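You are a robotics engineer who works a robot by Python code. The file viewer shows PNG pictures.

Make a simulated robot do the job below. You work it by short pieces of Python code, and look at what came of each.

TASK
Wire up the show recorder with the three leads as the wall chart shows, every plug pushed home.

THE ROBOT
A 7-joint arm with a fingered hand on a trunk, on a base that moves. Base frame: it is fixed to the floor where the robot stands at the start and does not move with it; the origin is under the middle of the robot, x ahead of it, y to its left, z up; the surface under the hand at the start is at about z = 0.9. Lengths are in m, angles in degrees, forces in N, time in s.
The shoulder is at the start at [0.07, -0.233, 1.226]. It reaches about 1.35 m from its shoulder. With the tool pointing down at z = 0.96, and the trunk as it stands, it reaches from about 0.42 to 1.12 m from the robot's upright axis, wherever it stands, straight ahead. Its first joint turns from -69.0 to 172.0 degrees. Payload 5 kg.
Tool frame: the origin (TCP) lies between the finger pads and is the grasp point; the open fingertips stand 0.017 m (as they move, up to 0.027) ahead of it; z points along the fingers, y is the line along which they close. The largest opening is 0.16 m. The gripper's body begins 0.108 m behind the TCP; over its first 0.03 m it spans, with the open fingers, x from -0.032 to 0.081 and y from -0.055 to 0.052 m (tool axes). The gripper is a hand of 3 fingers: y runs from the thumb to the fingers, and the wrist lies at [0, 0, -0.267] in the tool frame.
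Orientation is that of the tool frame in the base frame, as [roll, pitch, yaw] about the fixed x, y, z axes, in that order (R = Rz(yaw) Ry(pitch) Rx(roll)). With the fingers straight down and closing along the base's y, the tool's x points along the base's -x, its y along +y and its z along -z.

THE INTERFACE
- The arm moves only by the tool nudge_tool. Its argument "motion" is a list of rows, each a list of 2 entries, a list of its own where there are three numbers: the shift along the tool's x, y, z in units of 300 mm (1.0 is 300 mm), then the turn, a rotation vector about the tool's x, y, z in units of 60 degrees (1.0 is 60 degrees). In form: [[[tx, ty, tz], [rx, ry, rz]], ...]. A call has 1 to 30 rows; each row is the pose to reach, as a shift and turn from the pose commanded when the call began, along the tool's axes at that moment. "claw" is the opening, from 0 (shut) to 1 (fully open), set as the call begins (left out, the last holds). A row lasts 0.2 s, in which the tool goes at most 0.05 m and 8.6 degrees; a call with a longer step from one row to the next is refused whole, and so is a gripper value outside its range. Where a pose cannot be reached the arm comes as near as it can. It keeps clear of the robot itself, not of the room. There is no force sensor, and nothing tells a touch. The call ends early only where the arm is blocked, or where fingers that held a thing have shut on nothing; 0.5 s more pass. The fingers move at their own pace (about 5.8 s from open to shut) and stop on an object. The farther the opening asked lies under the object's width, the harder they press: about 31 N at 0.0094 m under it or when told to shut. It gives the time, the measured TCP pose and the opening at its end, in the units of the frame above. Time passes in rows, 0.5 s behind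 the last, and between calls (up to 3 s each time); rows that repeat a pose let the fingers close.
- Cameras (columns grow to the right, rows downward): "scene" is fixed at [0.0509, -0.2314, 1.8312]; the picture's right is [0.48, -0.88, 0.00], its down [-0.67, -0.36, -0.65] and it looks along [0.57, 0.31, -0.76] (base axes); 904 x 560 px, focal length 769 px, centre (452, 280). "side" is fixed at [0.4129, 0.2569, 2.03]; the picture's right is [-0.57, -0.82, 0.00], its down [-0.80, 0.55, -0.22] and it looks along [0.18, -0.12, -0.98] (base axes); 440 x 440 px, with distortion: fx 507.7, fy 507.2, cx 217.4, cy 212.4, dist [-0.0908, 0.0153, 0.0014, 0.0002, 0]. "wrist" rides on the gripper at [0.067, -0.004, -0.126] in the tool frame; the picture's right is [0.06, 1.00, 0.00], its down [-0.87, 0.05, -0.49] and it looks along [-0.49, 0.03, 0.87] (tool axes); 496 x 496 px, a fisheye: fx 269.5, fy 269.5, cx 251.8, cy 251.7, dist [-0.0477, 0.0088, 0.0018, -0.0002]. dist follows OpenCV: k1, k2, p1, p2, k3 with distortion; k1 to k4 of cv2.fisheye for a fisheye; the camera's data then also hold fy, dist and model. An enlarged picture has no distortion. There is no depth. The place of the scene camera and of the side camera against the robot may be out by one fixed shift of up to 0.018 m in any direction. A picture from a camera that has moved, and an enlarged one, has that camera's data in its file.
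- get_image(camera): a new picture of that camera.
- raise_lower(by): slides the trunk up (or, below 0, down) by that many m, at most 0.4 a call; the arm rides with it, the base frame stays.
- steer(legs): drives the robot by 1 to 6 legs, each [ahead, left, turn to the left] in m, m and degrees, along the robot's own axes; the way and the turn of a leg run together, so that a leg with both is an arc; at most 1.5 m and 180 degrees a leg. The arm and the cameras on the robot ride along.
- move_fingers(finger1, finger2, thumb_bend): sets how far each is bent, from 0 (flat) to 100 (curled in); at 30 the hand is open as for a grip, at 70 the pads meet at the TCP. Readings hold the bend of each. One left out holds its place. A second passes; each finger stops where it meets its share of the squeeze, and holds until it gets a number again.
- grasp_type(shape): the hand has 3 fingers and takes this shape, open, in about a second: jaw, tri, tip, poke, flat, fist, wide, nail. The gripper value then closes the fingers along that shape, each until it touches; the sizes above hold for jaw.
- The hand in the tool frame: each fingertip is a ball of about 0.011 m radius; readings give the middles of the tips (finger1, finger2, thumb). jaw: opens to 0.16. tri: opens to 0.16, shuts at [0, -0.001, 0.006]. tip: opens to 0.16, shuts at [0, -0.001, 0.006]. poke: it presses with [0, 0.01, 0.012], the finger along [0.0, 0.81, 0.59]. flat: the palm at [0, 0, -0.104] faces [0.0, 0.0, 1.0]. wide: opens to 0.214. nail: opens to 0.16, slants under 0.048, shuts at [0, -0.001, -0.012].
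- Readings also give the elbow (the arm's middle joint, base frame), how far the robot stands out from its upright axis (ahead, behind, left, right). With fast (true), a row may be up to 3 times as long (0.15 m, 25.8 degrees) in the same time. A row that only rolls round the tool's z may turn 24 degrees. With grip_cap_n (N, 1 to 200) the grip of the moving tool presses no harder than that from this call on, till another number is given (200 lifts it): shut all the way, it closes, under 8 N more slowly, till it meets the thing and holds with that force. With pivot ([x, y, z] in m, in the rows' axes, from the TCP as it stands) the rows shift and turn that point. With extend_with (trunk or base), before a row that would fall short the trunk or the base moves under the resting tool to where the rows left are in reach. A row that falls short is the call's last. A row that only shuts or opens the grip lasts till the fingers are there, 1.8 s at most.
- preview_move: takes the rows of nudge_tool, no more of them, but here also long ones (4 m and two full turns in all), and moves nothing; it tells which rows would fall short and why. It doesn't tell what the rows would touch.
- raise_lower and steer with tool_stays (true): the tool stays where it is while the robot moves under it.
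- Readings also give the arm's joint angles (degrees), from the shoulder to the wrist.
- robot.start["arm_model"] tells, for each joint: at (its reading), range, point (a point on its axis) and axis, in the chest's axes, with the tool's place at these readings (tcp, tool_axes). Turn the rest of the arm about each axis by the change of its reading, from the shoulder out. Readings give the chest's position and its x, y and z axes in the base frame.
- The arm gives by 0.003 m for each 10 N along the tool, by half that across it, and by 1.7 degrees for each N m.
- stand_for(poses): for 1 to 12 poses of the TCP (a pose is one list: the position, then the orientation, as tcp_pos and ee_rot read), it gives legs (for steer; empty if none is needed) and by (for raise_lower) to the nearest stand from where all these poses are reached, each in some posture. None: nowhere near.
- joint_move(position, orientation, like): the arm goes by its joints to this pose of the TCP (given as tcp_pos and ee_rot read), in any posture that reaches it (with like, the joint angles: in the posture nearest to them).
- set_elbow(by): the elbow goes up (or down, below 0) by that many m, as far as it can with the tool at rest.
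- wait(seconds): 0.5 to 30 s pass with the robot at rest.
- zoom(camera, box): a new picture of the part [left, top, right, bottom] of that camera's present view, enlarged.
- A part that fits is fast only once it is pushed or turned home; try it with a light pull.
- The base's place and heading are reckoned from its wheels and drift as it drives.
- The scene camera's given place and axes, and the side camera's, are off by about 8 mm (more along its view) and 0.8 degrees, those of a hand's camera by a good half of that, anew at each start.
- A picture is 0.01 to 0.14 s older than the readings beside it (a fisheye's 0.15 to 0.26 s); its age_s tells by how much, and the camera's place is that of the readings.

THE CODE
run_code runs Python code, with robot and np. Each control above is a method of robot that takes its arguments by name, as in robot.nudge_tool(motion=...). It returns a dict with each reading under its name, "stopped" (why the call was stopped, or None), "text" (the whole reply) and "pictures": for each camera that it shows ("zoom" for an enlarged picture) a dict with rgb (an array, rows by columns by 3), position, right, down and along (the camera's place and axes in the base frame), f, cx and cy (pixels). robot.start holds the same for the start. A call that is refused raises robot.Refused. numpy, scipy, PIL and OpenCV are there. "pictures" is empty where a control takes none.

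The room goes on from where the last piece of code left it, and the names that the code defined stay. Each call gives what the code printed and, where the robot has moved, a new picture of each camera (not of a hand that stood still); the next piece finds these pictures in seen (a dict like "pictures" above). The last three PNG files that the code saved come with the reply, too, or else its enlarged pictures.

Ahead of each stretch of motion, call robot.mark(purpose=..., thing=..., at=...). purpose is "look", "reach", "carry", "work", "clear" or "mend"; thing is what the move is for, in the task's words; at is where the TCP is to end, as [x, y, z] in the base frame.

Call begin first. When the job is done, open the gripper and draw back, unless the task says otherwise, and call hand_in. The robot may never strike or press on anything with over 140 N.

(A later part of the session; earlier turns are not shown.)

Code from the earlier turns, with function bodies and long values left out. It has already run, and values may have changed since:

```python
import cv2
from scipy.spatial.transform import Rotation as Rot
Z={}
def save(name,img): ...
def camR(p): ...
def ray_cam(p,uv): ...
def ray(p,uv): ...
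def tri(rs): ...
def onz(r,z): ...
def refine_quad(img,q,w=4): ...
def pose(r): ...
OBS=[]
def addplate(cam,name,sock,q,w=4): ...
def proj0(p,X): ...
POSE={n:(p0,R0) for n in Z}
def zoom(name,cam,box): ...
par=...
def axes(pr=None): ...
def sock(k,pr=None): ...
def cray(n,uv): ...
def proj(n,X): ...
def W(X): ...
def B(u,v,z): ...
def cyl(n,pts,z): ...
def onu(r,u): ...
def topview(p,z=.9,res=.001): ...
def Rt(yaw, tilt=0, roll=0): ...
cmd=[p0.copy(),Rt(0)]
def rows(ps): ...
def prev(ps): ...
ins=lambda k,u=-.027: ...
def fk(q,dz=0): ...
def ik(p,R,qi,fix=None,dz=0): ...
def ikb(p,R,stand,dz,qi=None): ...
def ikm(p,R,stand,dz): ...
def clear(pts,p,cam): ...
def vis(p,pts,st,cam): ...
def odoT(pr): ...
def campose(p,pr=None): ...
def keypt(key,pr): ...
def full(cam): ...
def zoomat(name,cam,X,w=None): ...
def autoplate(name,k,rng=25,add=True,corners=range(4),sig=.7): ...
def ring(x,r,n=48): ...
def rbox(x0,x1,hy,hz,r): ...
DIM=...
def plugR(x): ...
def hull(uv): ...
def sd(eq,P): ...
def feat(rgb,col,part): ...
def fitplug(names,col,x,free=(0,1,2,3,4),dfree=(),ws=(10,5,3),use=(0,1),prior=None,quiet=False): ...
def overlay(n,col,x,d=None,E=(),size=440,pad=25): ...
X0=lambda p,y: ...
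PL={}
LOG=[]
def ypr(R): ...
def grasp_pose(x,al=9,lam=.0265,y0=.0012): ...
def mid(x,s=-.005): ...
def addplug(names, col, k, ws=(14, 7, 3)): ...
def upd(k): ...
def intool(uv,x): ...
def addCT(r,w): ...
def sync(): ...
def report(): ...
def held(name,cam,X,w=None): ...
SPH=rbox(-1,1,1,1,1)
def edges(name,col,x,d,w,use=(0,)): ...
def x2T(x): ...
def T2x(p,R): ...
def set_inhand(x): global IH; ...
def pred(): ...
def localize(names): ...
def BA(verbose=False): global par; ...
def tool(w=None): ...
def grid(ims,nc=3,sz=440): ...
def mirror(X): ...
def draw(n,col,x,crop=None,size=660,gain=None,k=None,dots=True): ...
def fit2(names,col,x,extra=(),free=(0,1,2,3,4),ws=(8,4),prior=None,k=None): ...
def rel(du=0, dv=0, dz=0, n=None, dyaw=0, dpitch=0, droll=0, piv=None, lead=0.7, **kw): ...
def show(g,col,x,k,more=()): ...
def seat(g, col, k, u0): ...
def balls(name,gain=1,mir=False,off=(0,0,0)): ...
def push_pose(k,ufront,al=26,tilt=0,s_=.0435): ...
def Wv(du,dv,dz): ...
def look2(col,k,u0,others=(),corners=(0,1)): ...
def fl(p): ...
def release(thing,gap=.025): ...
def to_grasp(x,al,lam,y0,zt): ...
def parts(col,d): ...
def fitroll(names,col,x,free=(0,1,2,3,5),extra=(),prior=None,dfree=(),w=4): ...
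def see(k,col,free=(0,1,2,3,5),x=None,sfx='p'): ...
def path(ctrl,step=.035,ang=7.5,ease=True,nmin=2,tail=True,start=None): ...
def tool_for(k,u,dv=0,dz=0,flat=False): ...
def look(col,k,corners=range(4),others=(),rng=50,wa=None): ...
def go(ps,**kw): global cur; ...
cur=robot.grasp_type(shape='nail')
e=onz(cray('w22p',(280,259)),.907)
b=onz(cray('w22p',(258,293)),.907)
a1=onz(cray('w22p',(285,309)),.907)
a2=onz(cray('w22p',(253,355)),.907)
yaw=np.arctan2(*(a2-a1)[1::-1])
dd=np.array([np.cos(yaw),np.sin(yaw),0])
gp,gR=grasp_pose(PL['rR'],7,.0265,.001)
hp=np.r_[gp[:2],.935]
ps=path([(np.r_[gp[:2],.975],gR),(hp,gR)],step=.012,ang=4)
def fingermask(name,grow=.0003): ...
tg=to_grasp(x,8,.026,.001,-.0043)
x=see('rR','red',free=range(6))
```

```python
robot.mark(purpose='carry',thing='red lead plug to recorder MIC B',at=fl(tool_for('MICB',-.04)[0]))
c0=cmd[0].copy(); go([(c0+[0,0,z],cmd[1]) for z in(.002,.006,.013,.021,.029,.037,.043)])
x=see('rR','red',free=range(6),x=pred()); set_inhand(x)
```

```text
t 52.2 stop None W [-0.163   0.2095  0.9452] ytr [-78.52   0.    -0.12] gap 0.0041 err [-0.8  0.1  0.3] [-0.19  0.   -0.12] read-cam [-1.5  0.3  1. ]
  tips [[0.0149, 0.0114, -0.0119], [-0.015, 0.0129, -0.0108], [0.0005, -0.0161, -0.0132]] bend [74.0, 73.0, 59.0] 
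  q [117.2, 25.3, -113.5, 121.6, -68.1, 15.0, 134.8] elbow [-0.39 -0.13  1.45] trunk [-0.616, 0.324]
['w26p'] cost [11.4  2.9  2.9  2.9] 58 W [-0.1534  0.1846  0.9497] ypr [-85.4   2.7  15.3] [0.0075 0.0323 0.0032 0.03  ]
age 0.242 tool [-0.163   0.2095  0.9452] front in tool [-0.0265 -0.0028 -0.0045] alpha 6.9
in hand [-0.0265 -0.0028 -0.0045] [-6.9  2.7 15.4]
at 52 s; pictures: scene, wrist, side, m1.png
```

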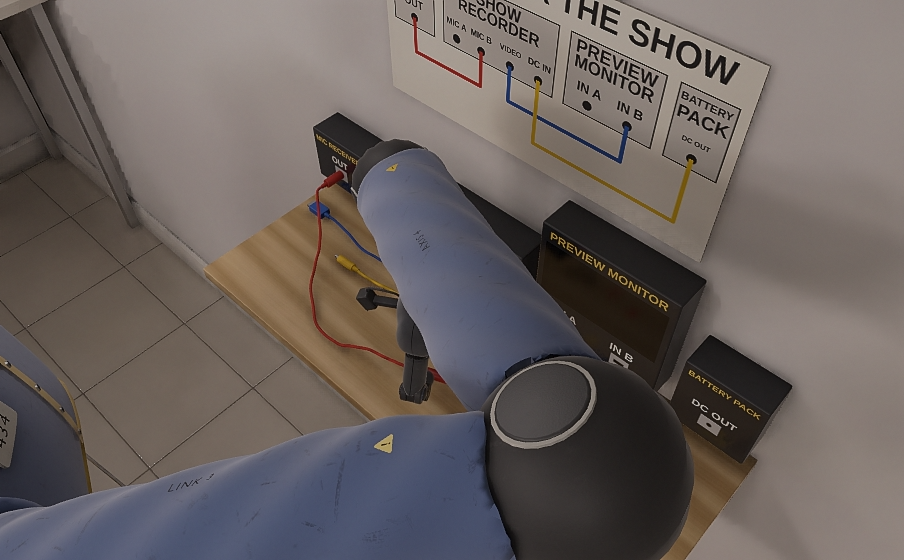

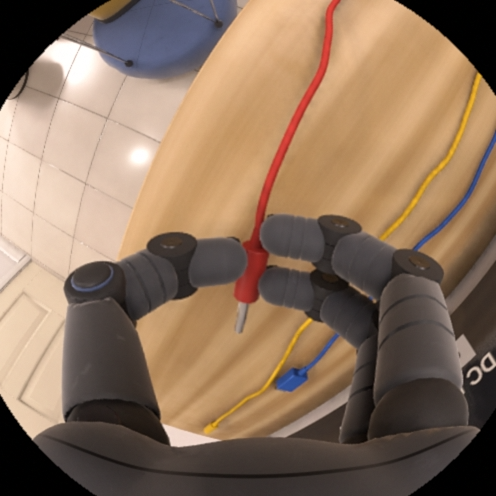

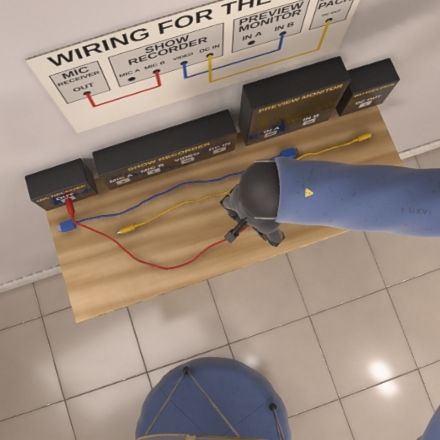

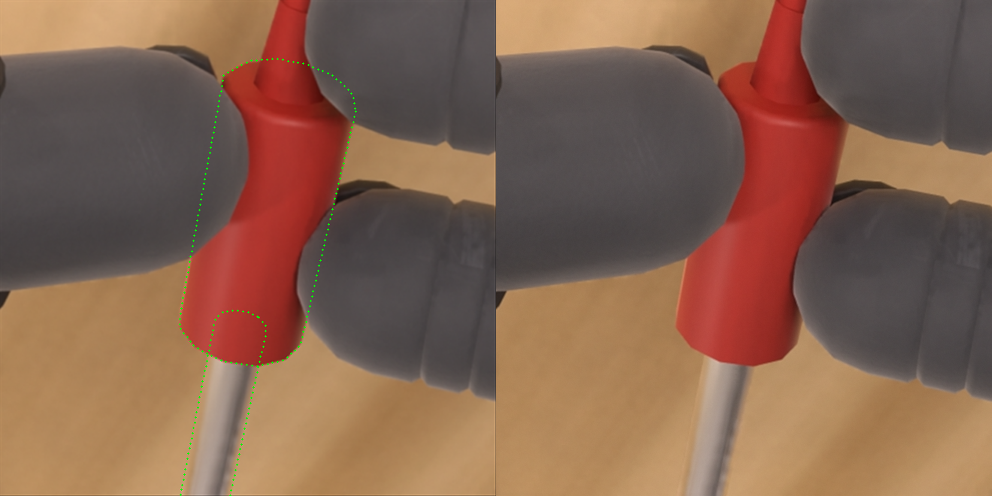

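```python
tp,tR=tool_for('MICB',-.043); print(W(tp),ypr(tR))
ps=path([(B(-.145,.22,.985),Rt(-55)),(B(-.105,.365,tp[2]),Rt(-15,-2)),(tp,tR)],step=.02,ang=6); print(len(ps),prev(ps))
go(ps)
g=look('red','MICB',others=['DCIN'])
x=fit2([g+'a'],'red',pred(),ws=(14,8,4),prior=(pred(),np.array([.001]*3+[.03,.03,.01])),k='MICB'); x=fitroll([g+'a'],'red',x,free=range(6)); show(g,'red',x,'MICB'); set_inhand(x)
```

```text
[-0.0699  0.3749  0.98  ] [-8.7266 -2.6986  0.3248]
18 every row is in reach
fingertips at the last pose, as now bent (base frame): [[0.668, 0.212, 0.992], [0.698, 0.21, 0.99], [0.679, 0.183, 0.992]]
t 55.8 stop None W [-0.0699  0.3745  0.979 ] ytr [-8.7  -2.95  0.34] gap 0.004 err [-0.1 -0.4 -1. ] [ 0.02 -0.25  0.01] read-cam [-0.6  1.5 -0.3]
  tips [[0.0153, 0.0107, -0.0118], [-0.015, 0.0129, -0.0108], [0.0005, -0.0161, -0.0132]] bend [74.0, 73.0, 59.0] 
  q [120.1, 5.1, -112.9, 104.9, -64.0, 26.6, 70.1] elbow [-0.29  0.04  1.5 ] trunk [-0.616, 0.324]
w27b MICB shift [12.2  1.6] score 50.0 shape 1.7
w27DCIN DCIN shift [12.1  4.5] score 45.0 shape 2.7
G27 [-1.3625 -0.462   0.7572 -0.9753 -2.8899  5.8192] +- [0.49 0.4  0.39 2.67 2.22 1.15] rms 0.42
tool [-0.0709  0.3733  0.9798] cmd [-0.0699  0.3749  0.98  ] chest [0.0029, -0.004, 1.0]
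red W [-0.0442  0.3734  0.9834] yaw-psi,p,r [-0.5 -0.1 15.4] extra [] sd [ 0.3  0.1  0.3  4.2 17.8]
   front-sock [-44.2  -1.8  -0.2] tip-sock [-14.2  -2.1  -0.3]
['w27a'] cost [14.6  3.3  3.3  3.3] 57 W [-0.0442  0.3734  0.9835] ypr [-16.2   0.1  15.4] [0.0075 0.0323 0.0032 0.03  ]
in hand [-0.0263 -0.0029 -0.0051] [-7.1  3.1 15.4]
at 56 s; pictures: scene, wrist, side, m1.png
```

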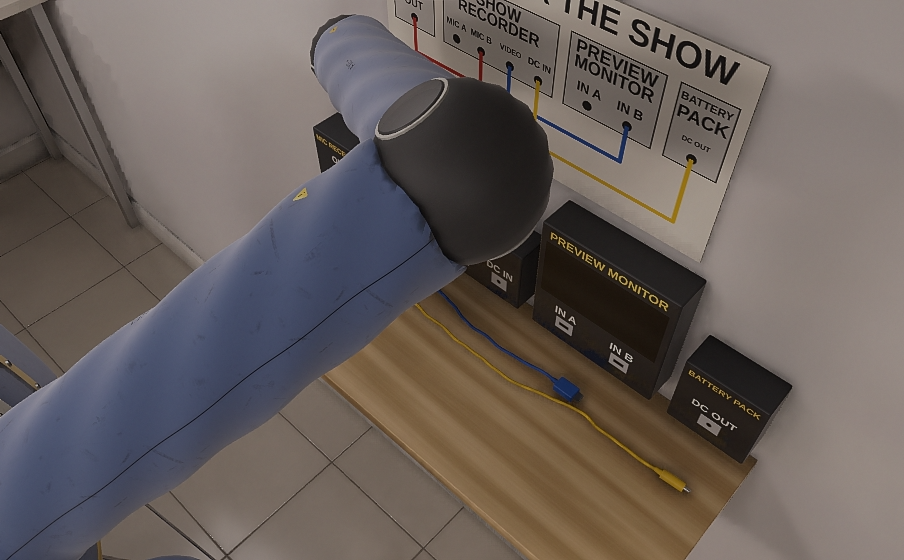

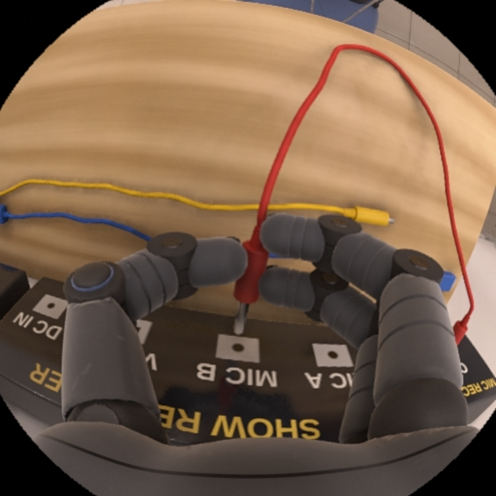

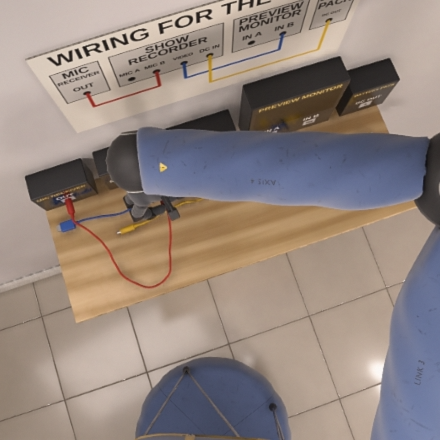

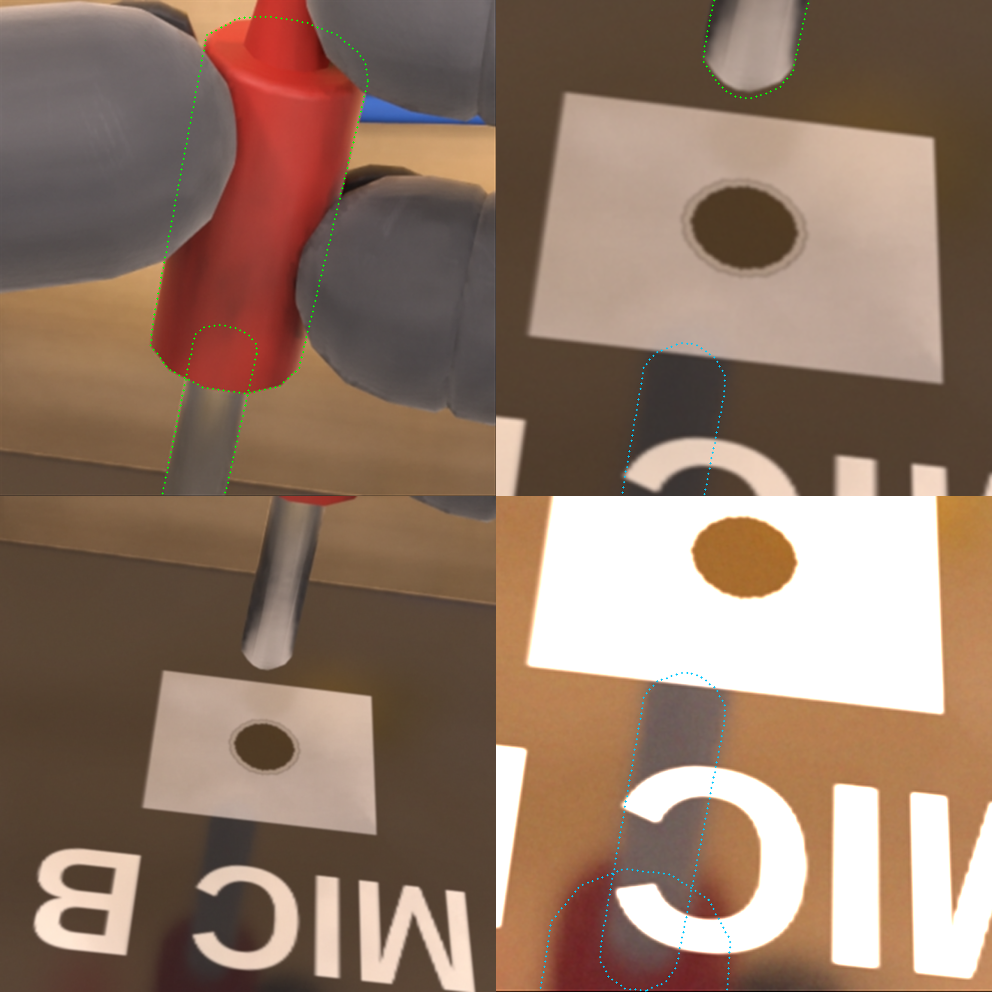

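```python
def rel(du=0,dv=0,dz=0,n=None,dyaw=0,dpitch=0,droll=0,piv=None,lead=.7,**kw):
    nn,t,z=axes(); n=n or max(3,int(np.ceil(np.linalg.norm([du,dv,dz])/4))+1); ps=[]
    off=cmd[1]@(IH[0]+IH[1][:,0]*(piv or 0)); v=np.ones(n); v[-1]=.03
    if n>2: v[-2]=.45
    for a in np.cumsum(v)/v.sum():
        b=min(1,a/lead); Q=Rot.from_rotvec(np.radians(b*(z*dyaw-t*dpitch+nn*droll))).as_matrix()
        ps.append((cmd[0]+off-Q@off+(nn*du*a+t*dv*b+z*dz*b)/1000,Q@cmd[1]))
    go(ps,**kw)
def infit(g,col,k):
    x=fit2([g+'a'],col,pred(),ws=(14,8,4),prior=(pred(),np.array([.002]*3+[.05,.05,.01])))
    x=fitroll([g+'a'],col,x,free=range(6)); show(g,col,x,k); set_inhand(x)
    print('   front-sock',((W(x[:3])-W(sock(k)))*1000).round(1),'tip-sock',((W(mid(x,DIM[col][3]))-W(sock(k)))*1000).round(1),'yaw err',np.degrees(x[3]-par['wall'][0]).round(1)); return x
rel(12,2.2,.4,dyaw=.5,piv=.03,grip_cap_n=20)
g=look('red','MICB',others=['MICA']); x=infit(g,'red','MICB')
```

```text
t 57.1 stop None W [-0.0593  0.3787  0.9809] ytr [-8.22 -2.91  0.44] gap 0.0027 err [-1.4  2.1  0.5] [ 0.01 -0.21  0.12] read-cam [ 0.2 -2.  -0.6]
  tips [[0.0153, 0.0107, -0.0118], [-0.015, 0.0129, -0.0108], [0.0003, -0.0148, -0.0127]] bend [74.0, 73.0, 60.0] 
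  q [120.0, 4.4, -113.1, 103.1, -64.1, 27.2, 68.5] elbow [-0.29  0.05  1.49] trunk [-0.616, 0.324]
w28b MICB shift [22.5  8.2] score 46.0 shape 1.5
w28MICA MICA shift [22.2  7.1] score 44.0 shape 1.9
G28 [-0.3127 -2.324  -1.2462 -0.1334 -1.9767  1.0191] +- [0.32 0.48 0.33 2.33 2.49 1.22] rms 0.35
tool [-0.0589  0.3761  0.9796] cmd [-0.0579  0.3766  0.9804] chest [0.0028, -0.0039, 1.0]
red W [-0.032   0.3771  0.9835] yaw-psi,p,r [ 1.5  1.5 15.4] extra [] sd [ 0.3  0.1  0.3  5.3 24.9]
['w28a'] cost [4.5 4.5 4.5 4.5] 53 W [-0.032   0.3771  0.9836] ypr [-14.    1.6  15.1] [0.0075 0.0323 0.0032 0.03  ]
in hand [-0.0266 -0.0023 -0.0053] [-5.7  4.5 15.1]
   front-sock [-32.    1.9  -0.1] tip-sock [-2.1  2.7  0.8] yaw err 1.6
at 57 s; pictures: scene, wrist, side, m1.png
```

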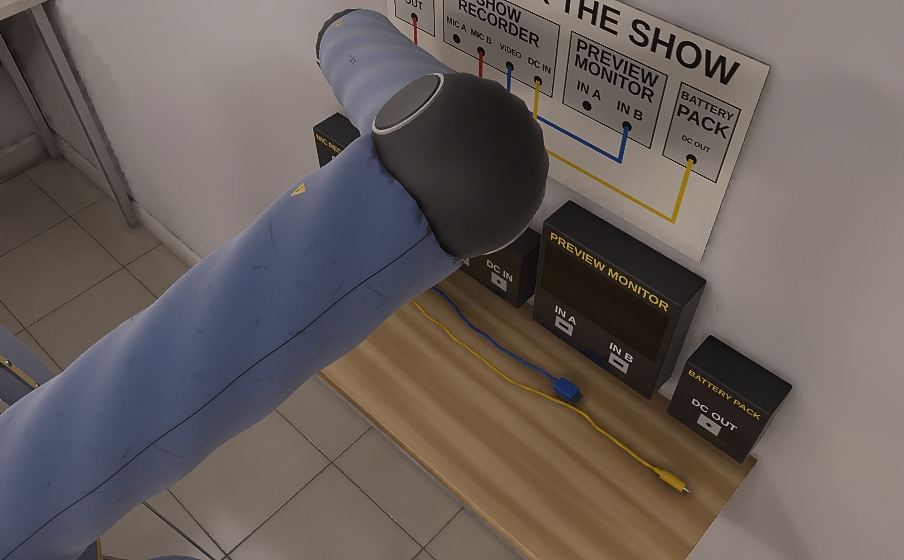

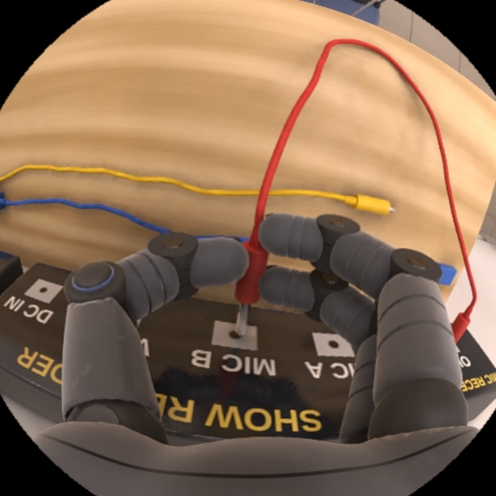

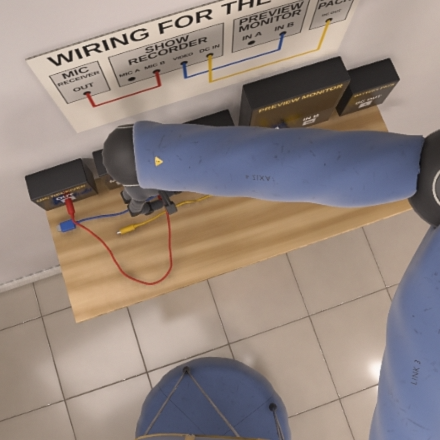

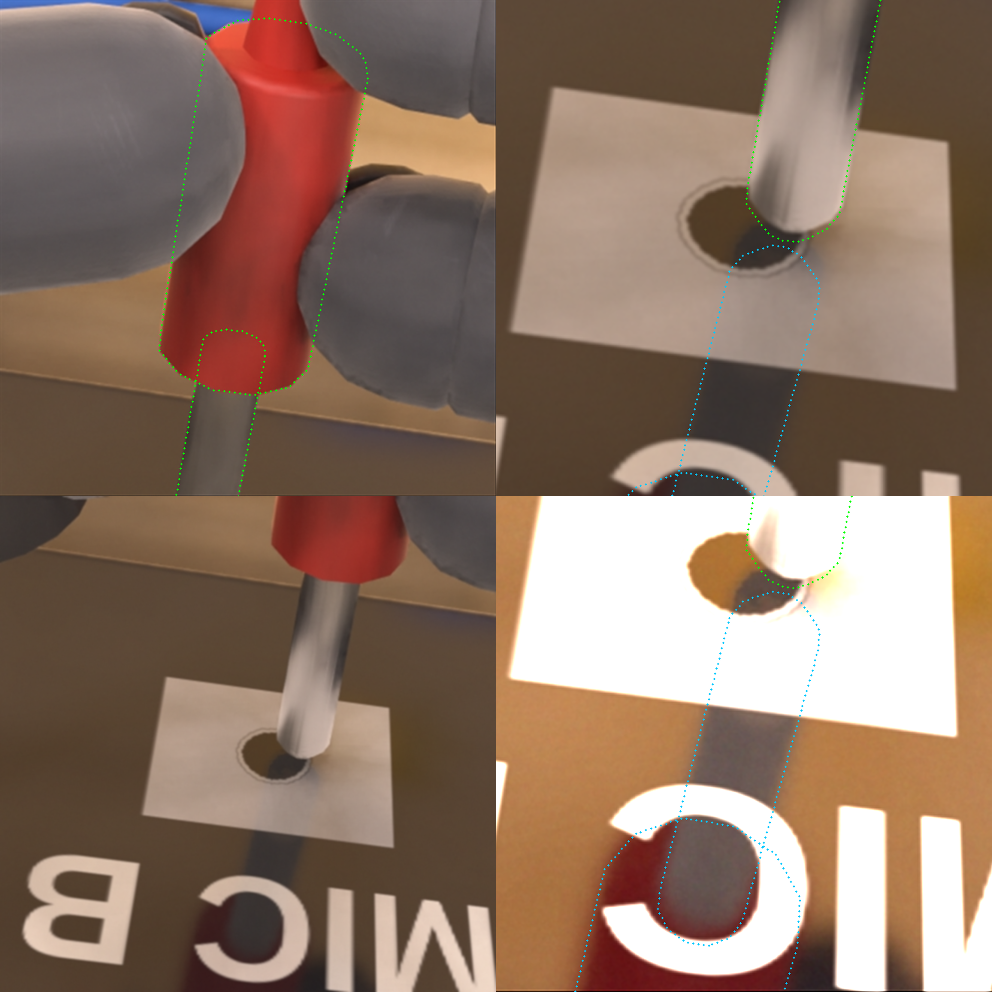

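```python
rel(.5,-2.5,0,dyaw=-1.6,piv=.03)
g=look('red','MICB',others=['MICA']); x=infit(g,'red','MICB')
e=(W(mid(x,.03))-W(sock('MICB')))*1000
assert abs(e[1])<1 and abs(e[2]-.7)<1
robot.mark(purpose='work',thing='push red plug home into MIC B',at=fl(tool_for('MICB',0)[0]))
rel(22,-e[1],0,n=9,lead=.12)
x=look2('red','MICB',-.017,['DCIN']); set_inhand(x)
```

```text
t 57.8 stop None W [-0.0579  0.3768  0.9807] ytr [-9.69 -2.88  0.35] gap 0.0027 err [-0.5  1.2  0.3] [ 0.13 -0.19  0.02] read-cam [-0.7  0.6 -0.2]
  tips [[0.0153, 0.0107, -0.0118], [-0.015, 0.0129, -0.0108], [0.0003, -0.0148, -0.0127]] bend [74.0, 73.0, 60.0] 
  q [119.8, 4.6, -112.9, 103.1, -64.3, 27.1, 69.9] elbow [-0.29  0.05  1.49] trunk [-0.616, 0.324]
w29b MICB shift [12.6  5. ] score 47.0 shape 2.2
w29MICA MICA shift [10.3  3.7] score 33.0 shape 3.0
G29 [-0.6735 -1.3985 -0.1999  0.446   0.3329  1.4335] +- [0.36 0.46 0.37 2.67 2.36 1.34] rms 1.43
tool [-0.0582  0.3754  0.9805] cmd [-0.0574  0.3757  0.9804] chest [0.0028, -0.004, 1.0]
red W [-0.0314  0.3758  0.9844] yaw-psi,p,r [ 0.4  0.7 15.2] extra [] sd [ 0.4  0.1  0.4  5.3 24.5]
['w29a'] cost [2.7 2.7 2.7 2.9] 52 W [-0.0314  0.3759  0.9845] ypr [-15.    0.5  13.4] [0.0075 0.0323 0.0032 0.03  ]
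in hand [-0.0264 -0.0022 -0.0053] [-5.3  3.4 13.2]
   front-sock [-31.4   0.6   0.8] tip-sock [-1.4  0.9  1.1] yaw err 0.6
t 59.8 stop None W [-0.0387  0.3762  0.981 ] ytr [-9.81 -2.94  0.5 ] gap 0.0022 err [-3.3  1.4  0.6] [ 0.02 -0.24  0.18] read-cam [-0.1 -1.8 -1.8]
  tips [[0.0153, 0.0107, -0.0118], [-0.015, 0.0129, -0.0108], [0.0003, -0.0148, -0.0127]] bend [74.0, 73.0, 60.0] 
  q [119.7, 3.4, -114.2, 99.9, -63.9, 28.2, 67.9] elbow [-0.28  0.06  1.49] trunk [-0.616, 0.324]
w30b MICB shift [18.6  9. ] score 42.0 shape 1.6
w30DCIN DCIN shift [5.5 3.1] score 50.0 shape 0.5
G30 [-0.5629 -1.9231 -0.9556  0.251   0.0263 -0.8632] +- [0.41 0.33 0.36 2.71 2.16 0.83] rms 0.35
red W [-0.0116  0.375   0.9834] yaw-psi,p,r [0.9 0.  0. ] extra [] sd [0.2 0.1 0.3 4.9 4. ]
   front-sock [-11.6  -0.3  -0.2] tip-sock [18.4  0.2 -0.2]
tool [-0.0387  0.3742  0.98  ] cmd [-0.0354  0.3747  0.9804] chest [0.002, -0.0037, 1.0]
in hand [-0.0268 -0.0019 -0.0048] [-4.9  3.  -0.2]
at 60 s; pictures: scene, wrist, side, m1.png
```

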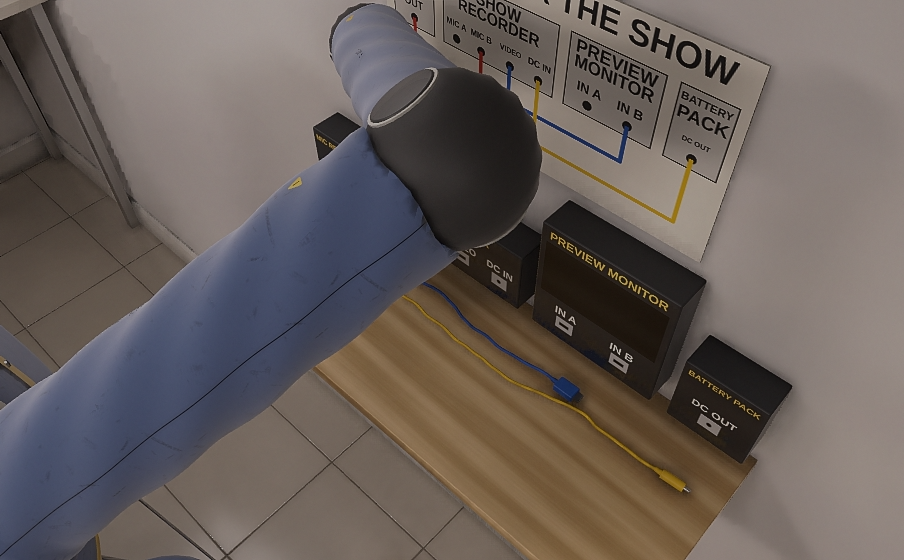

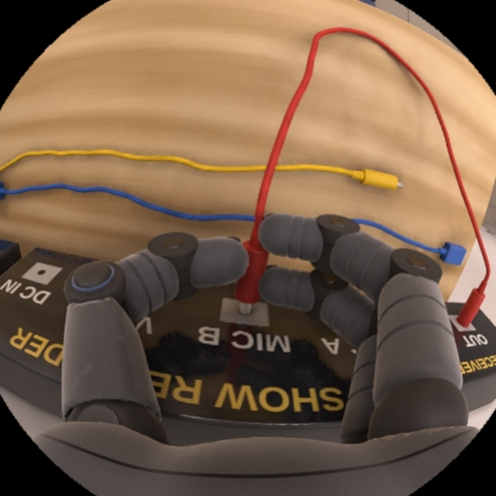

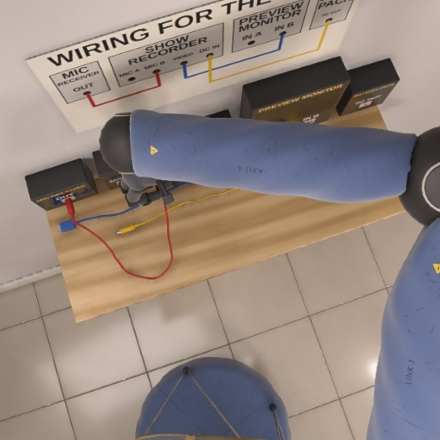

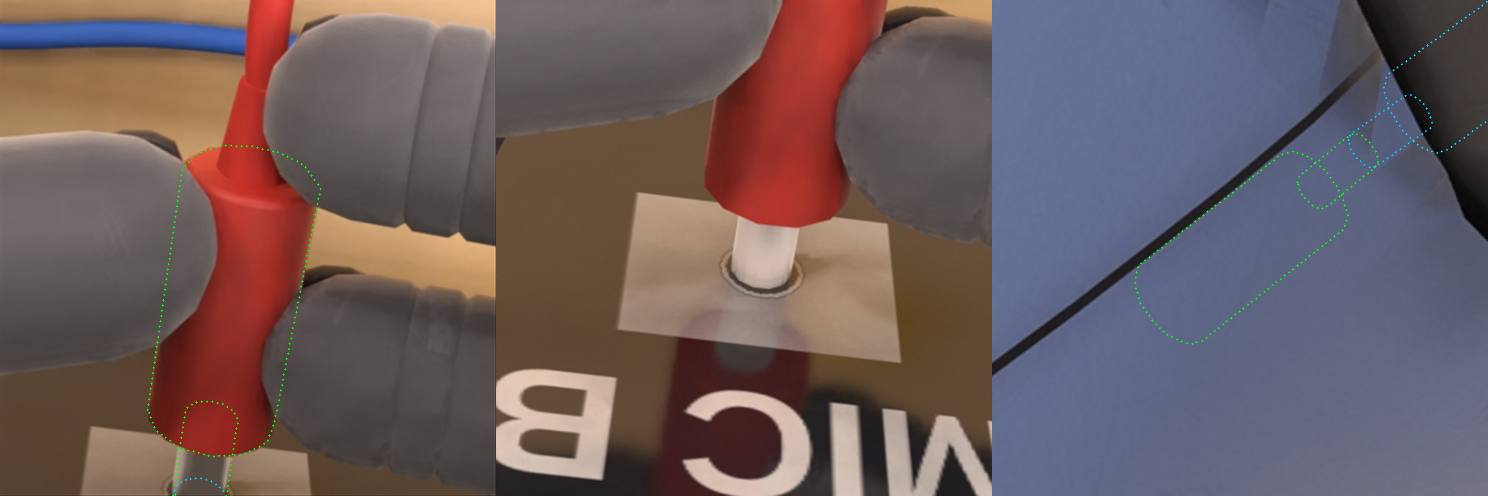

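```python
rel(13,0,0,n=7,dpitch=2,piv=-.022,lead=.8)
x=look2('red','MICB',-.001,['DCIN']); set_inhand(x)
```

```text
t 61.4 stop None W [-0.0282  0.3748  0.9803] ytr [-9.94 -0.95  0.12] gap 0.0026 err [-5.9  0.1  0.1] [-0.12 -0.25 -0.  ] read-cam [ 0.   0.6 -1.2]
  tips [[0.0145, 0.0109, -0.0121], [-0.015, 0.0129, -0.0108], [0.0003, -0.0148, -0.0127]] bend [74.0, 73.0, 60.0] 
  q [119.5, 3.3, -114.2, 99.4, -63.5, 26.4, 67.9] elbow [-0.28  0.06  1.49] trunk [-0.616, 0.324]
w31b MICB shift [ 7.4 -5.9] score 21.0 shape 4.2
w31DCIN DCIN shift [-3.5 -3.1] score 50.0 shape 1.4
G31 [ 0.7786 -1.0285 -0.2263 -0.4929  3.3333  0.2595] +- [0.5  0.54 0.45 2.73 3.5  0.9 ] rms 1.65
red W [-0.0008  0.3755  0.9841] yaw-psi,p,r [1.7 0.1 0. ] extra [] sd [0.4 0.1 0.5 5.4 4.2]
   front-sock [-0.8  0.3  0.5] tip-sock [29.2  1.2  0.5]
tool [-0.0271  0.3745  0.9801] cmd [-0.0223  0.3747  0.9802] chest [0.0012, -0.0033, 1.0]
in hand [-0.0263 -0.0016 -0.0045] [-4.   1.  -0.2]
at 61 s; pictures: scene, wrist, side, m1.png
```

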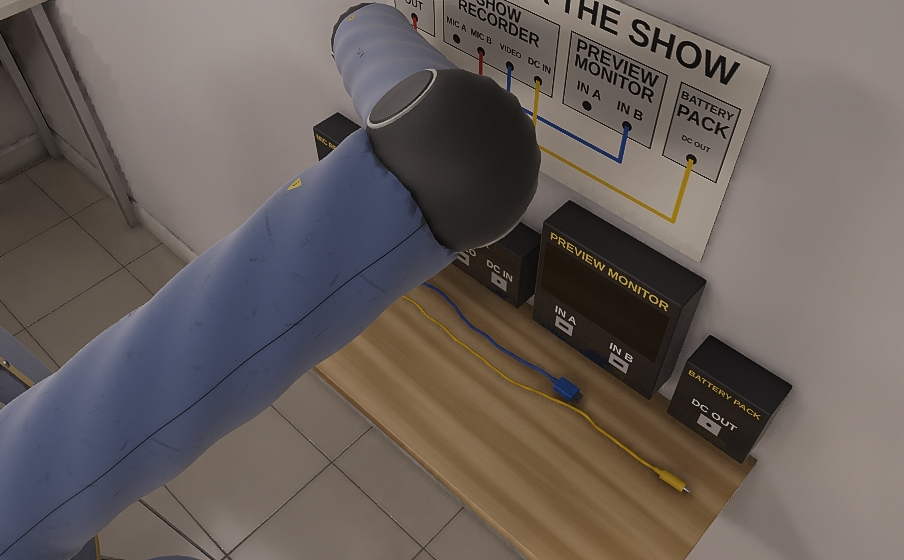

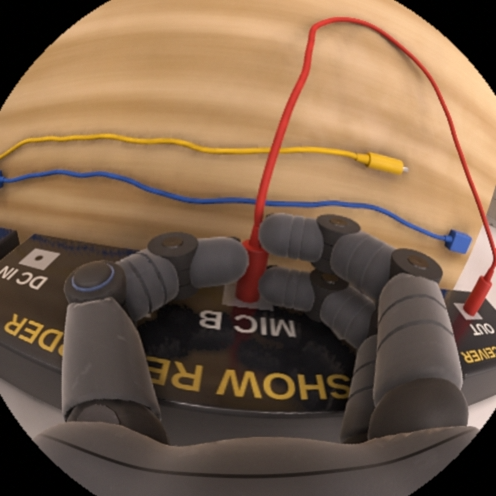

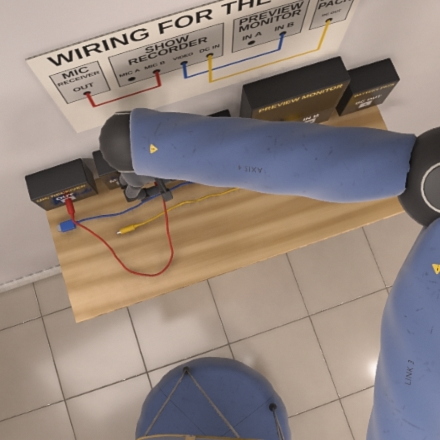

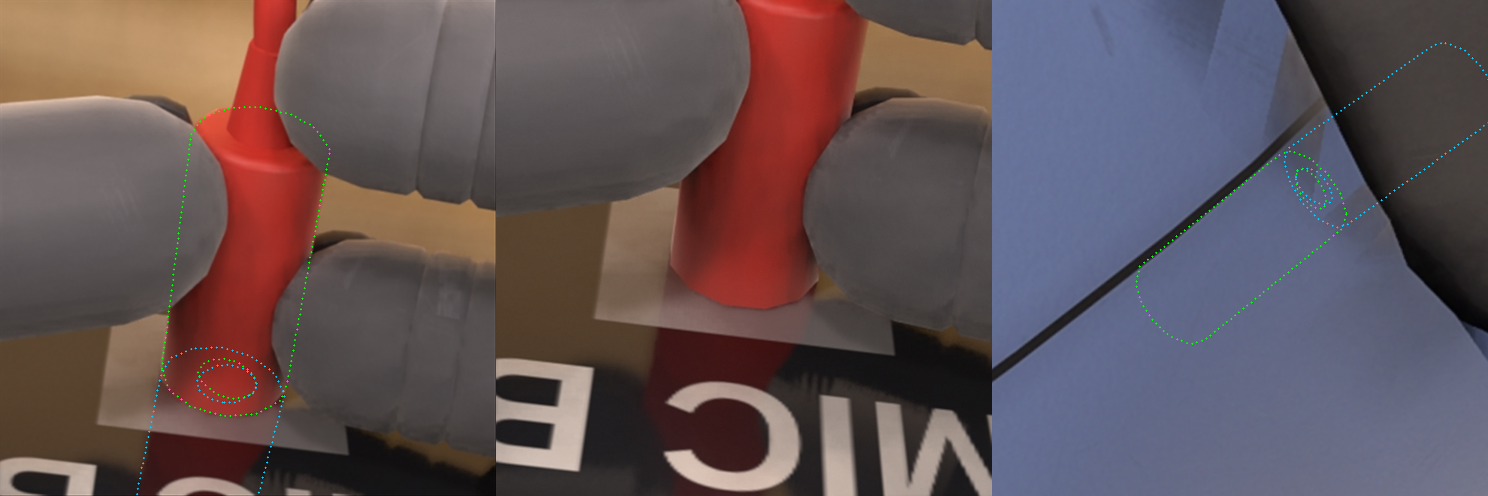

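```python
def rectface(n,k,size=440,half=.022):
    nn,t,z=axes(); a=np.linspace(half,-half,size); V,Zz=np.meshgrid(a,a); X=sock(k)+V[...,None]*t+Zz[...,None]*z
    uv=proj(n,X.reshape(-1,3)).reshape(size,size,2).astype(np.float32); return cv2.remap(Z[n]['rgb'],uv[...,0],uv[...,1],cv2.INTER_CUBIC)
rel(2,0,0,n=2); x=look2('red','MICB',0,['DCIN'],corners=(1,))
rel(-9,0,0,n=5); x=look2('red','MICB',0,['DCIN'],corners=(1,))
save('m2.png',grid([rectface('w%db'%i,'MICB') for i in(31,32,33)]+[rectface('w%db'%i,'OUT') for i in(11,12,14)]))
```

```text
t 62.0 stop None W [-0.0277  0.3747  0.9804] ytr [-9.99 -0.93  0.14] gap 0.0026 err [-7.5 -0.1  0.2] [-0.17 -0.22  0.02] read-cam [-0.1  0.6 -1.2]
  tips [[0.0145, 0.0109, -0.0121], [-0.015, 0.0129, -0.0108], [0.0003, -0.0148, -0.0127]] bend [74.0, 73.0, 60.0] 
  q [119.5, 3.3, -114.3, 99.3, -63.5, 26.5, 67.9] elbow [-0.28  0.06  1.49] trunk [-0.616, 0.324]
w32b MICB shift [ 7.2 -5. ] score 22.0 shape 4.1
w32DCIN DCIN shift [-3.6 -2.7] score 50.0 shape 1.5
G32 [ 1.3247 -0.9068 -0.8898 -0.0683 -0.1222  1.2868] +- [0.44 0.31 0.39 2.7  2.47 0.87] rms 0.17
red W [-0.0001  0.3751  0.9834] yaw-psi,p,r [1.5 0.1 0. ] extra [] sd [0.3 0.1 0.3 5.2 4.2]
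   front-sock [-0.1 -0.1 -0.2] tip-sock [29.9  0.7 -0.2]
tool [-0.0262  0.3742  0.9795] cmd [-0.0203  0.3747  0.9802] chest [0.0008, -0.0031, 1.0]
t 63.1 stop None W [-0.0277  0.3756  0.9808] ytr [-10.01  -0.83   0.38] gap 0.0025 err [1.6 0.9 0.6] [-0.19 -0.13  0.26] read-cam [-0.4 -0.2 -1.3]
  tips [[0.0145, 0.0109, -0.0121], [-0.015, 0.0129, -0.0108], [0.0002, -0.0156, -0.012]] bend [74.0, 73.0, 60.0] 
  q [119.6, 3.7, -113.9, 100.0, -63.6, 26.0, 68.4] elbow [-0.28  0.06  1.49] trunk [-0.616, 0.324]
w33b MICB shift [16.1 -2.1] score 22.0 shape 1.8
w33DCIN DCIN shift [ 3.3 -1.5] score 50.0 shape 0.2
G33 [ 0.6644 -1.509  -0.7278 -0.0932 -1.2556  0.2754] +- [0.46 0.34 0.42 2.69 2.74 0.9 ] rms 0.31
red W [-0.0003  0.3752  0.9837] yaw-psi,p,r [1.8 0.1 0. ] extra [] sd [0.3 0.1 0.4 5.7 4.2]
   front-sock [-0.3 -0.1  0.1] tip-sock [29.7  0.8  0.1]
tool [-0.0266  0.3742  0.98  ] cmd [-0.0293  0.3747  0.9802] chest [0.0035, -0.004, 1.0]
at 63 s; pictures: scene, wrist, side, m1.png, m2.png
```

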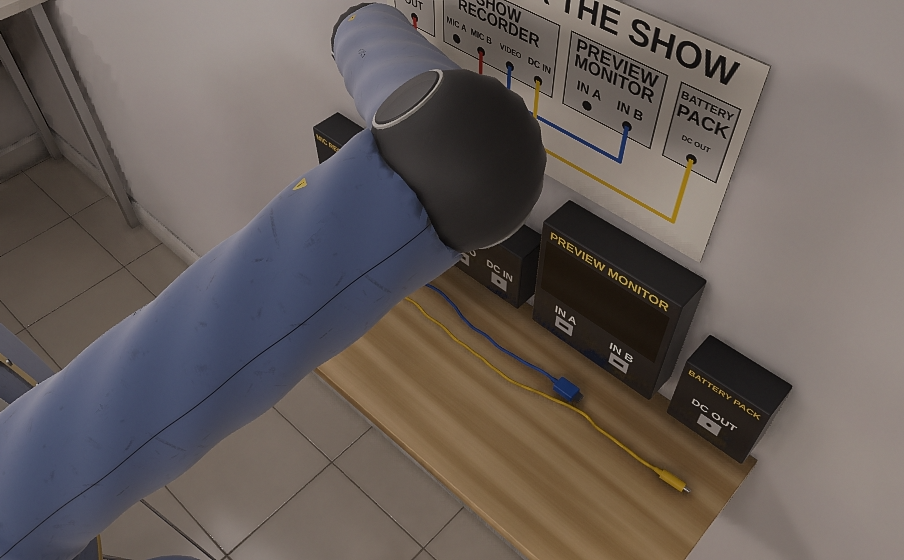

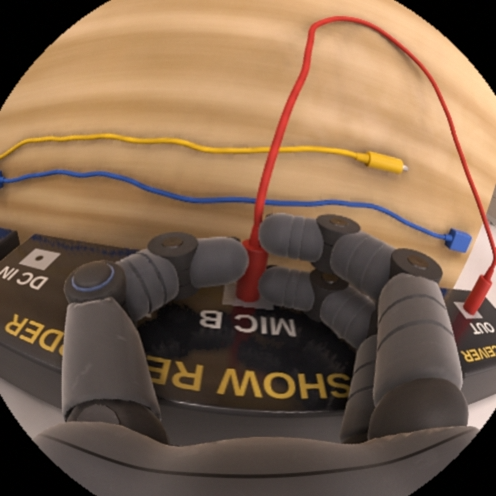

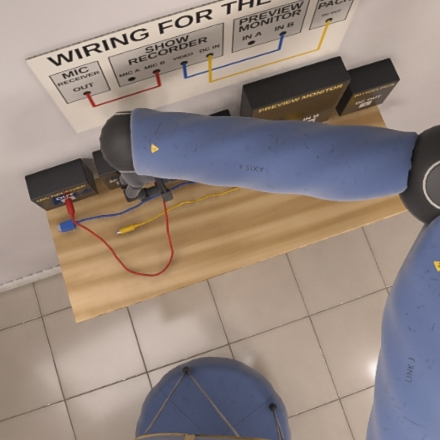

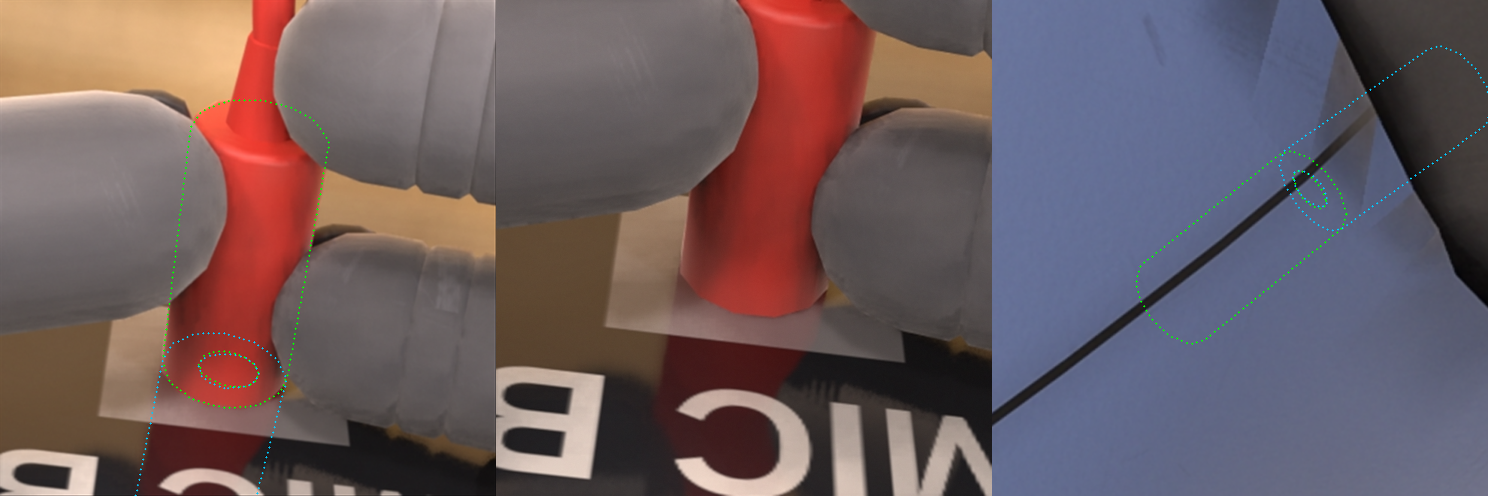

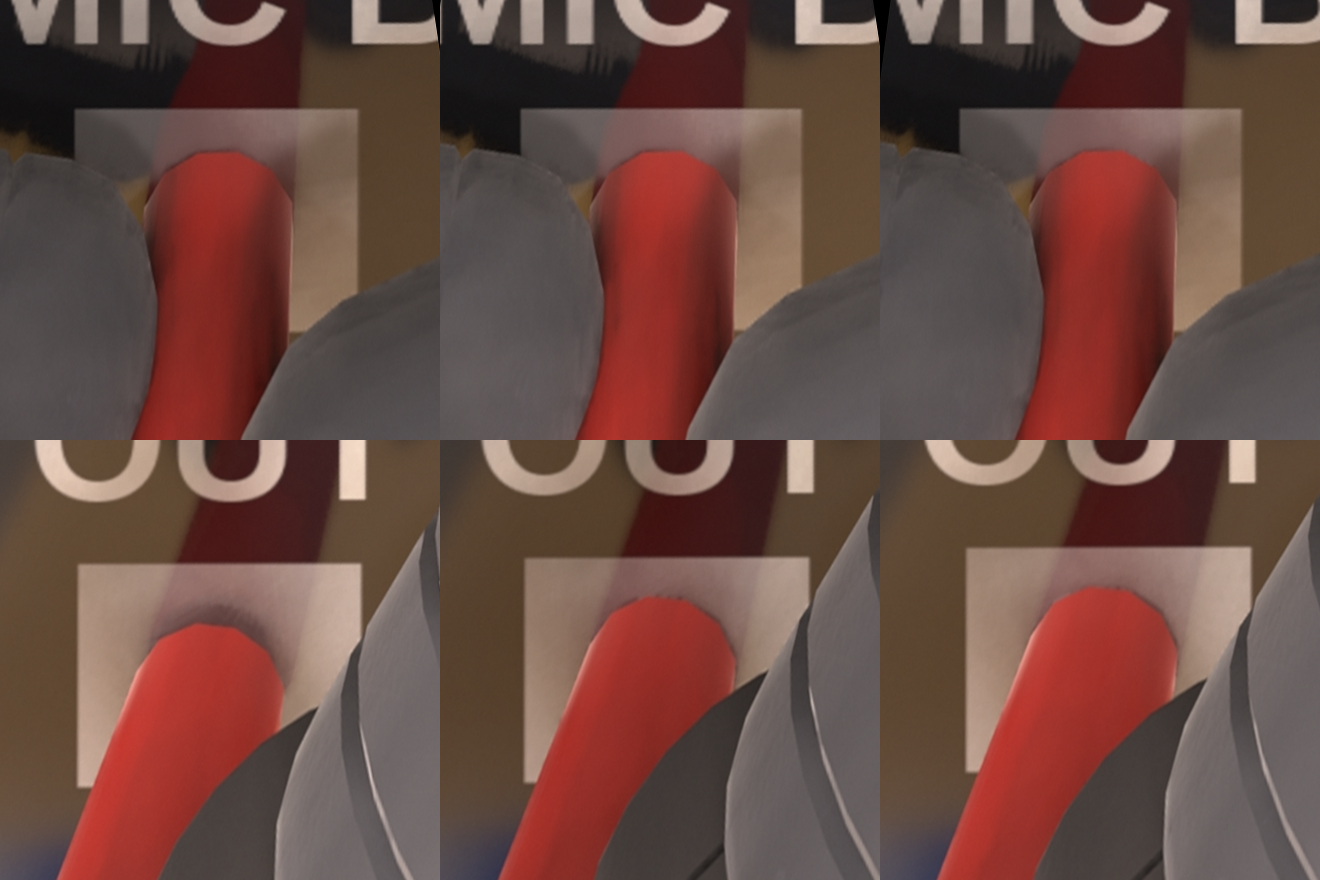

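```python
def forget(keep=(0,1,2,3,6,27,28)):
    OBS[:]=[o for o in OBS if Z[o[1]].get('grp',0) in keep]
    for k in list(par):
        if k[0]=='G' and int(k[1:]) not in keep: par.pop(k)
f=full('wrist'); p,R=tool()
print('nail gap .026: fPIP',intool((437,269),.029),'fDIP',intool((365,227),.028),'tPIP',intool((81,281),.017),'tDIP',intool((153,242),.014))
release('red plug in MIC B',.026)
def straddle(x,s_,zt,tilt=0,du=0):
    R=Rt(np.degrees(x[3])+90,tilt); return mid(x,-s_)+Wv(du,0,0)-R@np.array([0,.0238,zt]),R
sp_,sR=straddle(PL['yR'],.017,-.004); hp=sp_+[0,0,.025]
ps=path([(B(-.09,.36,1.04),Rt(-11)),(B(-.10,-.10,1.0),sR),(hp+[0,0,.03],sR),(hp,sR)],step=.045); print(len(ps),W(hp),prev(ps))
robot.mark(purpose='reach',thing='yellow lead, right plug',at=fl(sp_))
go(ps); forget()
x=see('yR','yellow')
```

```text
nail gap .026: fPIP [ 0.029   0.0658 -0.0579] fDIP [ 0.028   0.0478 -0.0225] tPIP [ 0.017  -0.0642 -0.0592] tDIP [ 0.014  -0.0472 -0.0213]
t 64.9 stop None W [-0.0373  0.3752  1.0052] ytr [-9.89 -0.86  0.26] gap 0.0257 err [-1.1  0.5 -1. ] [-0.08 -0.15  0.14] read-cam [-0.3 -0.1  1.3]
  tips [[0.0155, 0.0232, -0.0106], [-0.0152, 0.0244, -0.0124], [-0.0003, -0.0249, -0.0131]] bend [69.0, 69.0, 55.0] 
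  q [121.8, 4.3, -113.1, 101.2, -63.9, 27.8, 68.8] elbow [-0.29  0.06  1.51] trunk [-0.616, 0.324]
18 [-0.0485 -0.1387  0.926 ] every row is in reach
fingertips at the last pose, as now bent (base frame): [[0.554, -0.276, 0.937], [0.584, -0.281, 0.938], [0.559, -0.326, 0.939]]
t 69.4 stop None W [-0.049  -0.1379  0.9271] ytr [-11.74  -0.09   0.12] gap 0.0257 err [-0.6  0.8  1.1] [ 0.04 -0.09  0.12] read-cam [-0.3  1.  -0.4]
  tips [[0.0155, 0.0232, -0.0106], [-0.0152, 0.0244, -0.0124], [-0.0003, -0.0249, -0.0131]] bend [69.0, 69.0, 55.0] 
  q [116.6, 36.5, -128.1, 89.2, -68.8, 21.2, 23.7] elbow [-0.46 -0.2   1.42] trunk [-0.616, 0.324]
['w35p'] cost [1.6 1.6 1.6 1.6] 30 W [-0.0476 -0.1412  0.9039] ypr [-101.7    0.    24.7] [0.0065 0.0325 0.0027 0.0095]
age 0.241 tool [-0.049  -0.1379  0.9271] front in tool [-0.0012 -0.0034  0.0232] alpha 90.0
at 69 s; pictures: scene, wrist, side, m1.png
```

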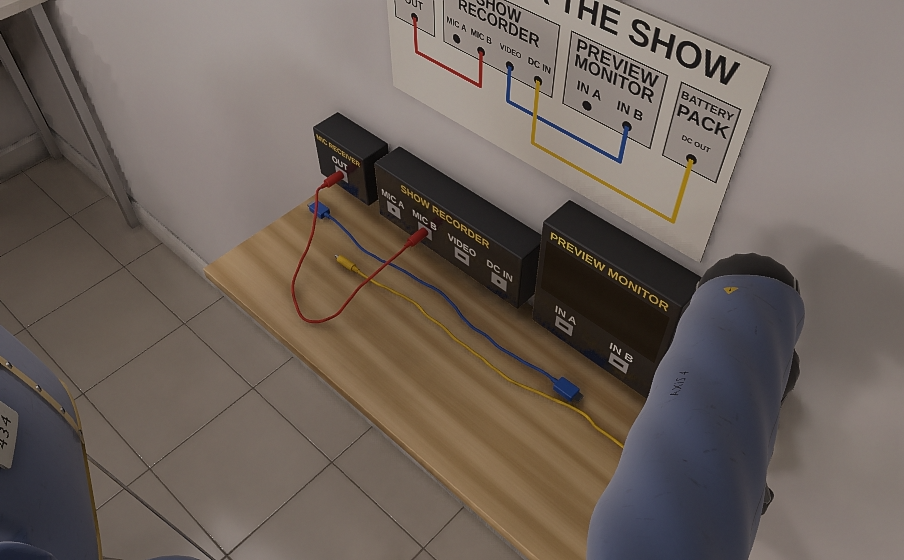

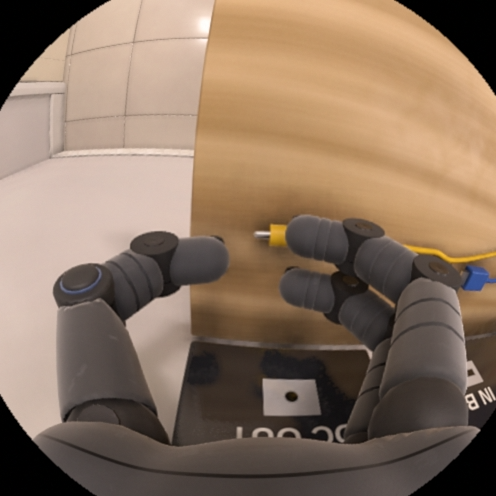

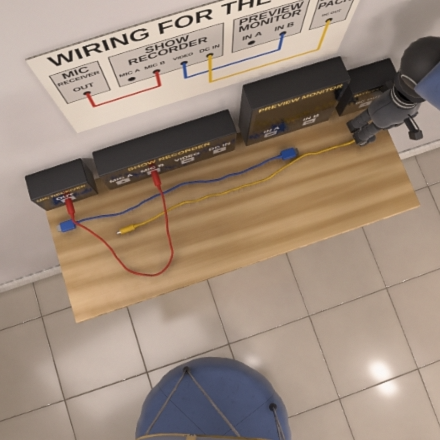

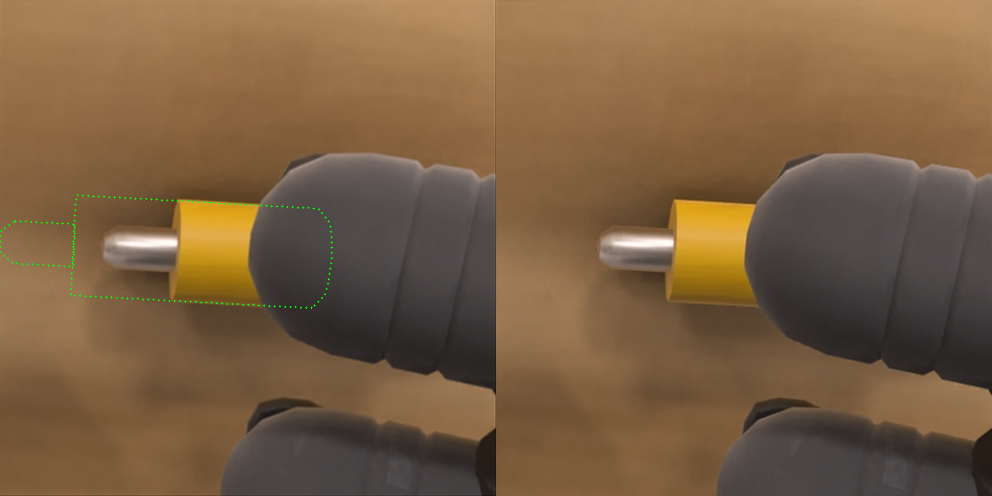

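```python
zoomat('w35b','wrist',sock('DCOUT')); im=autoplate('w35b','DCOUT',60)
OBS.append(('wrist','w35p',np.array([175.,249.]),('free','yRf'),1.5/Z['w35p']['f'])); par['FyRf']=PL['yR'][:3].copy()
localize([]); OBS.pop(); par.pop('FyRf')
p,R=tool(); print(W(p),ypr(R)); save('m1.png',grid([draw('w35p','yellow',PL['yR']),im]))
sp_,sR=straddle(PL['yR'],.017,-.0035); tg=cmd[0]+sp_-p; print((W(tg)-W(cmd[0]))*1000)
assert np.abs((W(tg)-W(cmd[0]))*1000-[0,0,-26]).max()<6
go(path([(tg,cmd[1])],step=.012,tail=False)); print(cur['chest axes'][2],LOG[-2]['chest axes'][2])
held('w36','wrist',mid(PL['yR'],-.01),120); save('m2.png',Z['w36']['rgb'])
```

```text
w35b DCOUT shift [36.2 10.1] score 44.0 shape 5.3
G35 [ 0.3645 -3.6715 -1.3805  1.5569 -0.9504  1.9225] +- [0.38 0.43 0.31 2.89 2.58 2.14] rms 0.26
[-0.0479 -0.1415  0.9256] [-11.867   -0.1813   0.1235]
[ -0.5912   2.818  -24.0991]
t 70.7 stop None W [-0.0499 -0.1358  0.9022] ytr [-11.8   -0.11   0.13] gap 0.0257 err [-0.8  0.1  0.3] [-0.01 -0.11  0.13] read-cam [-0.2  0.1  0.8]
  tips [[0.0155, 0.0232, -0.0106], [-0.0152, 0.0244, -0.0124], [-0.0003, -0.0249, -0.0131]] bend [69.0, 69.0, 55.0] 
  q [114.8, 36.5, -127.9, 89.4, -67.8, 19.7, 24.3] elbow [-0.46 -0.21  1.4 ] trunk [-0.616, 0.324]
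[0.0015, -0.0064, 1.0] [0.0014, -0.0064, 1.0]
at 71 s; pictures: scene, wrist, side, m1.png, m2.png
```

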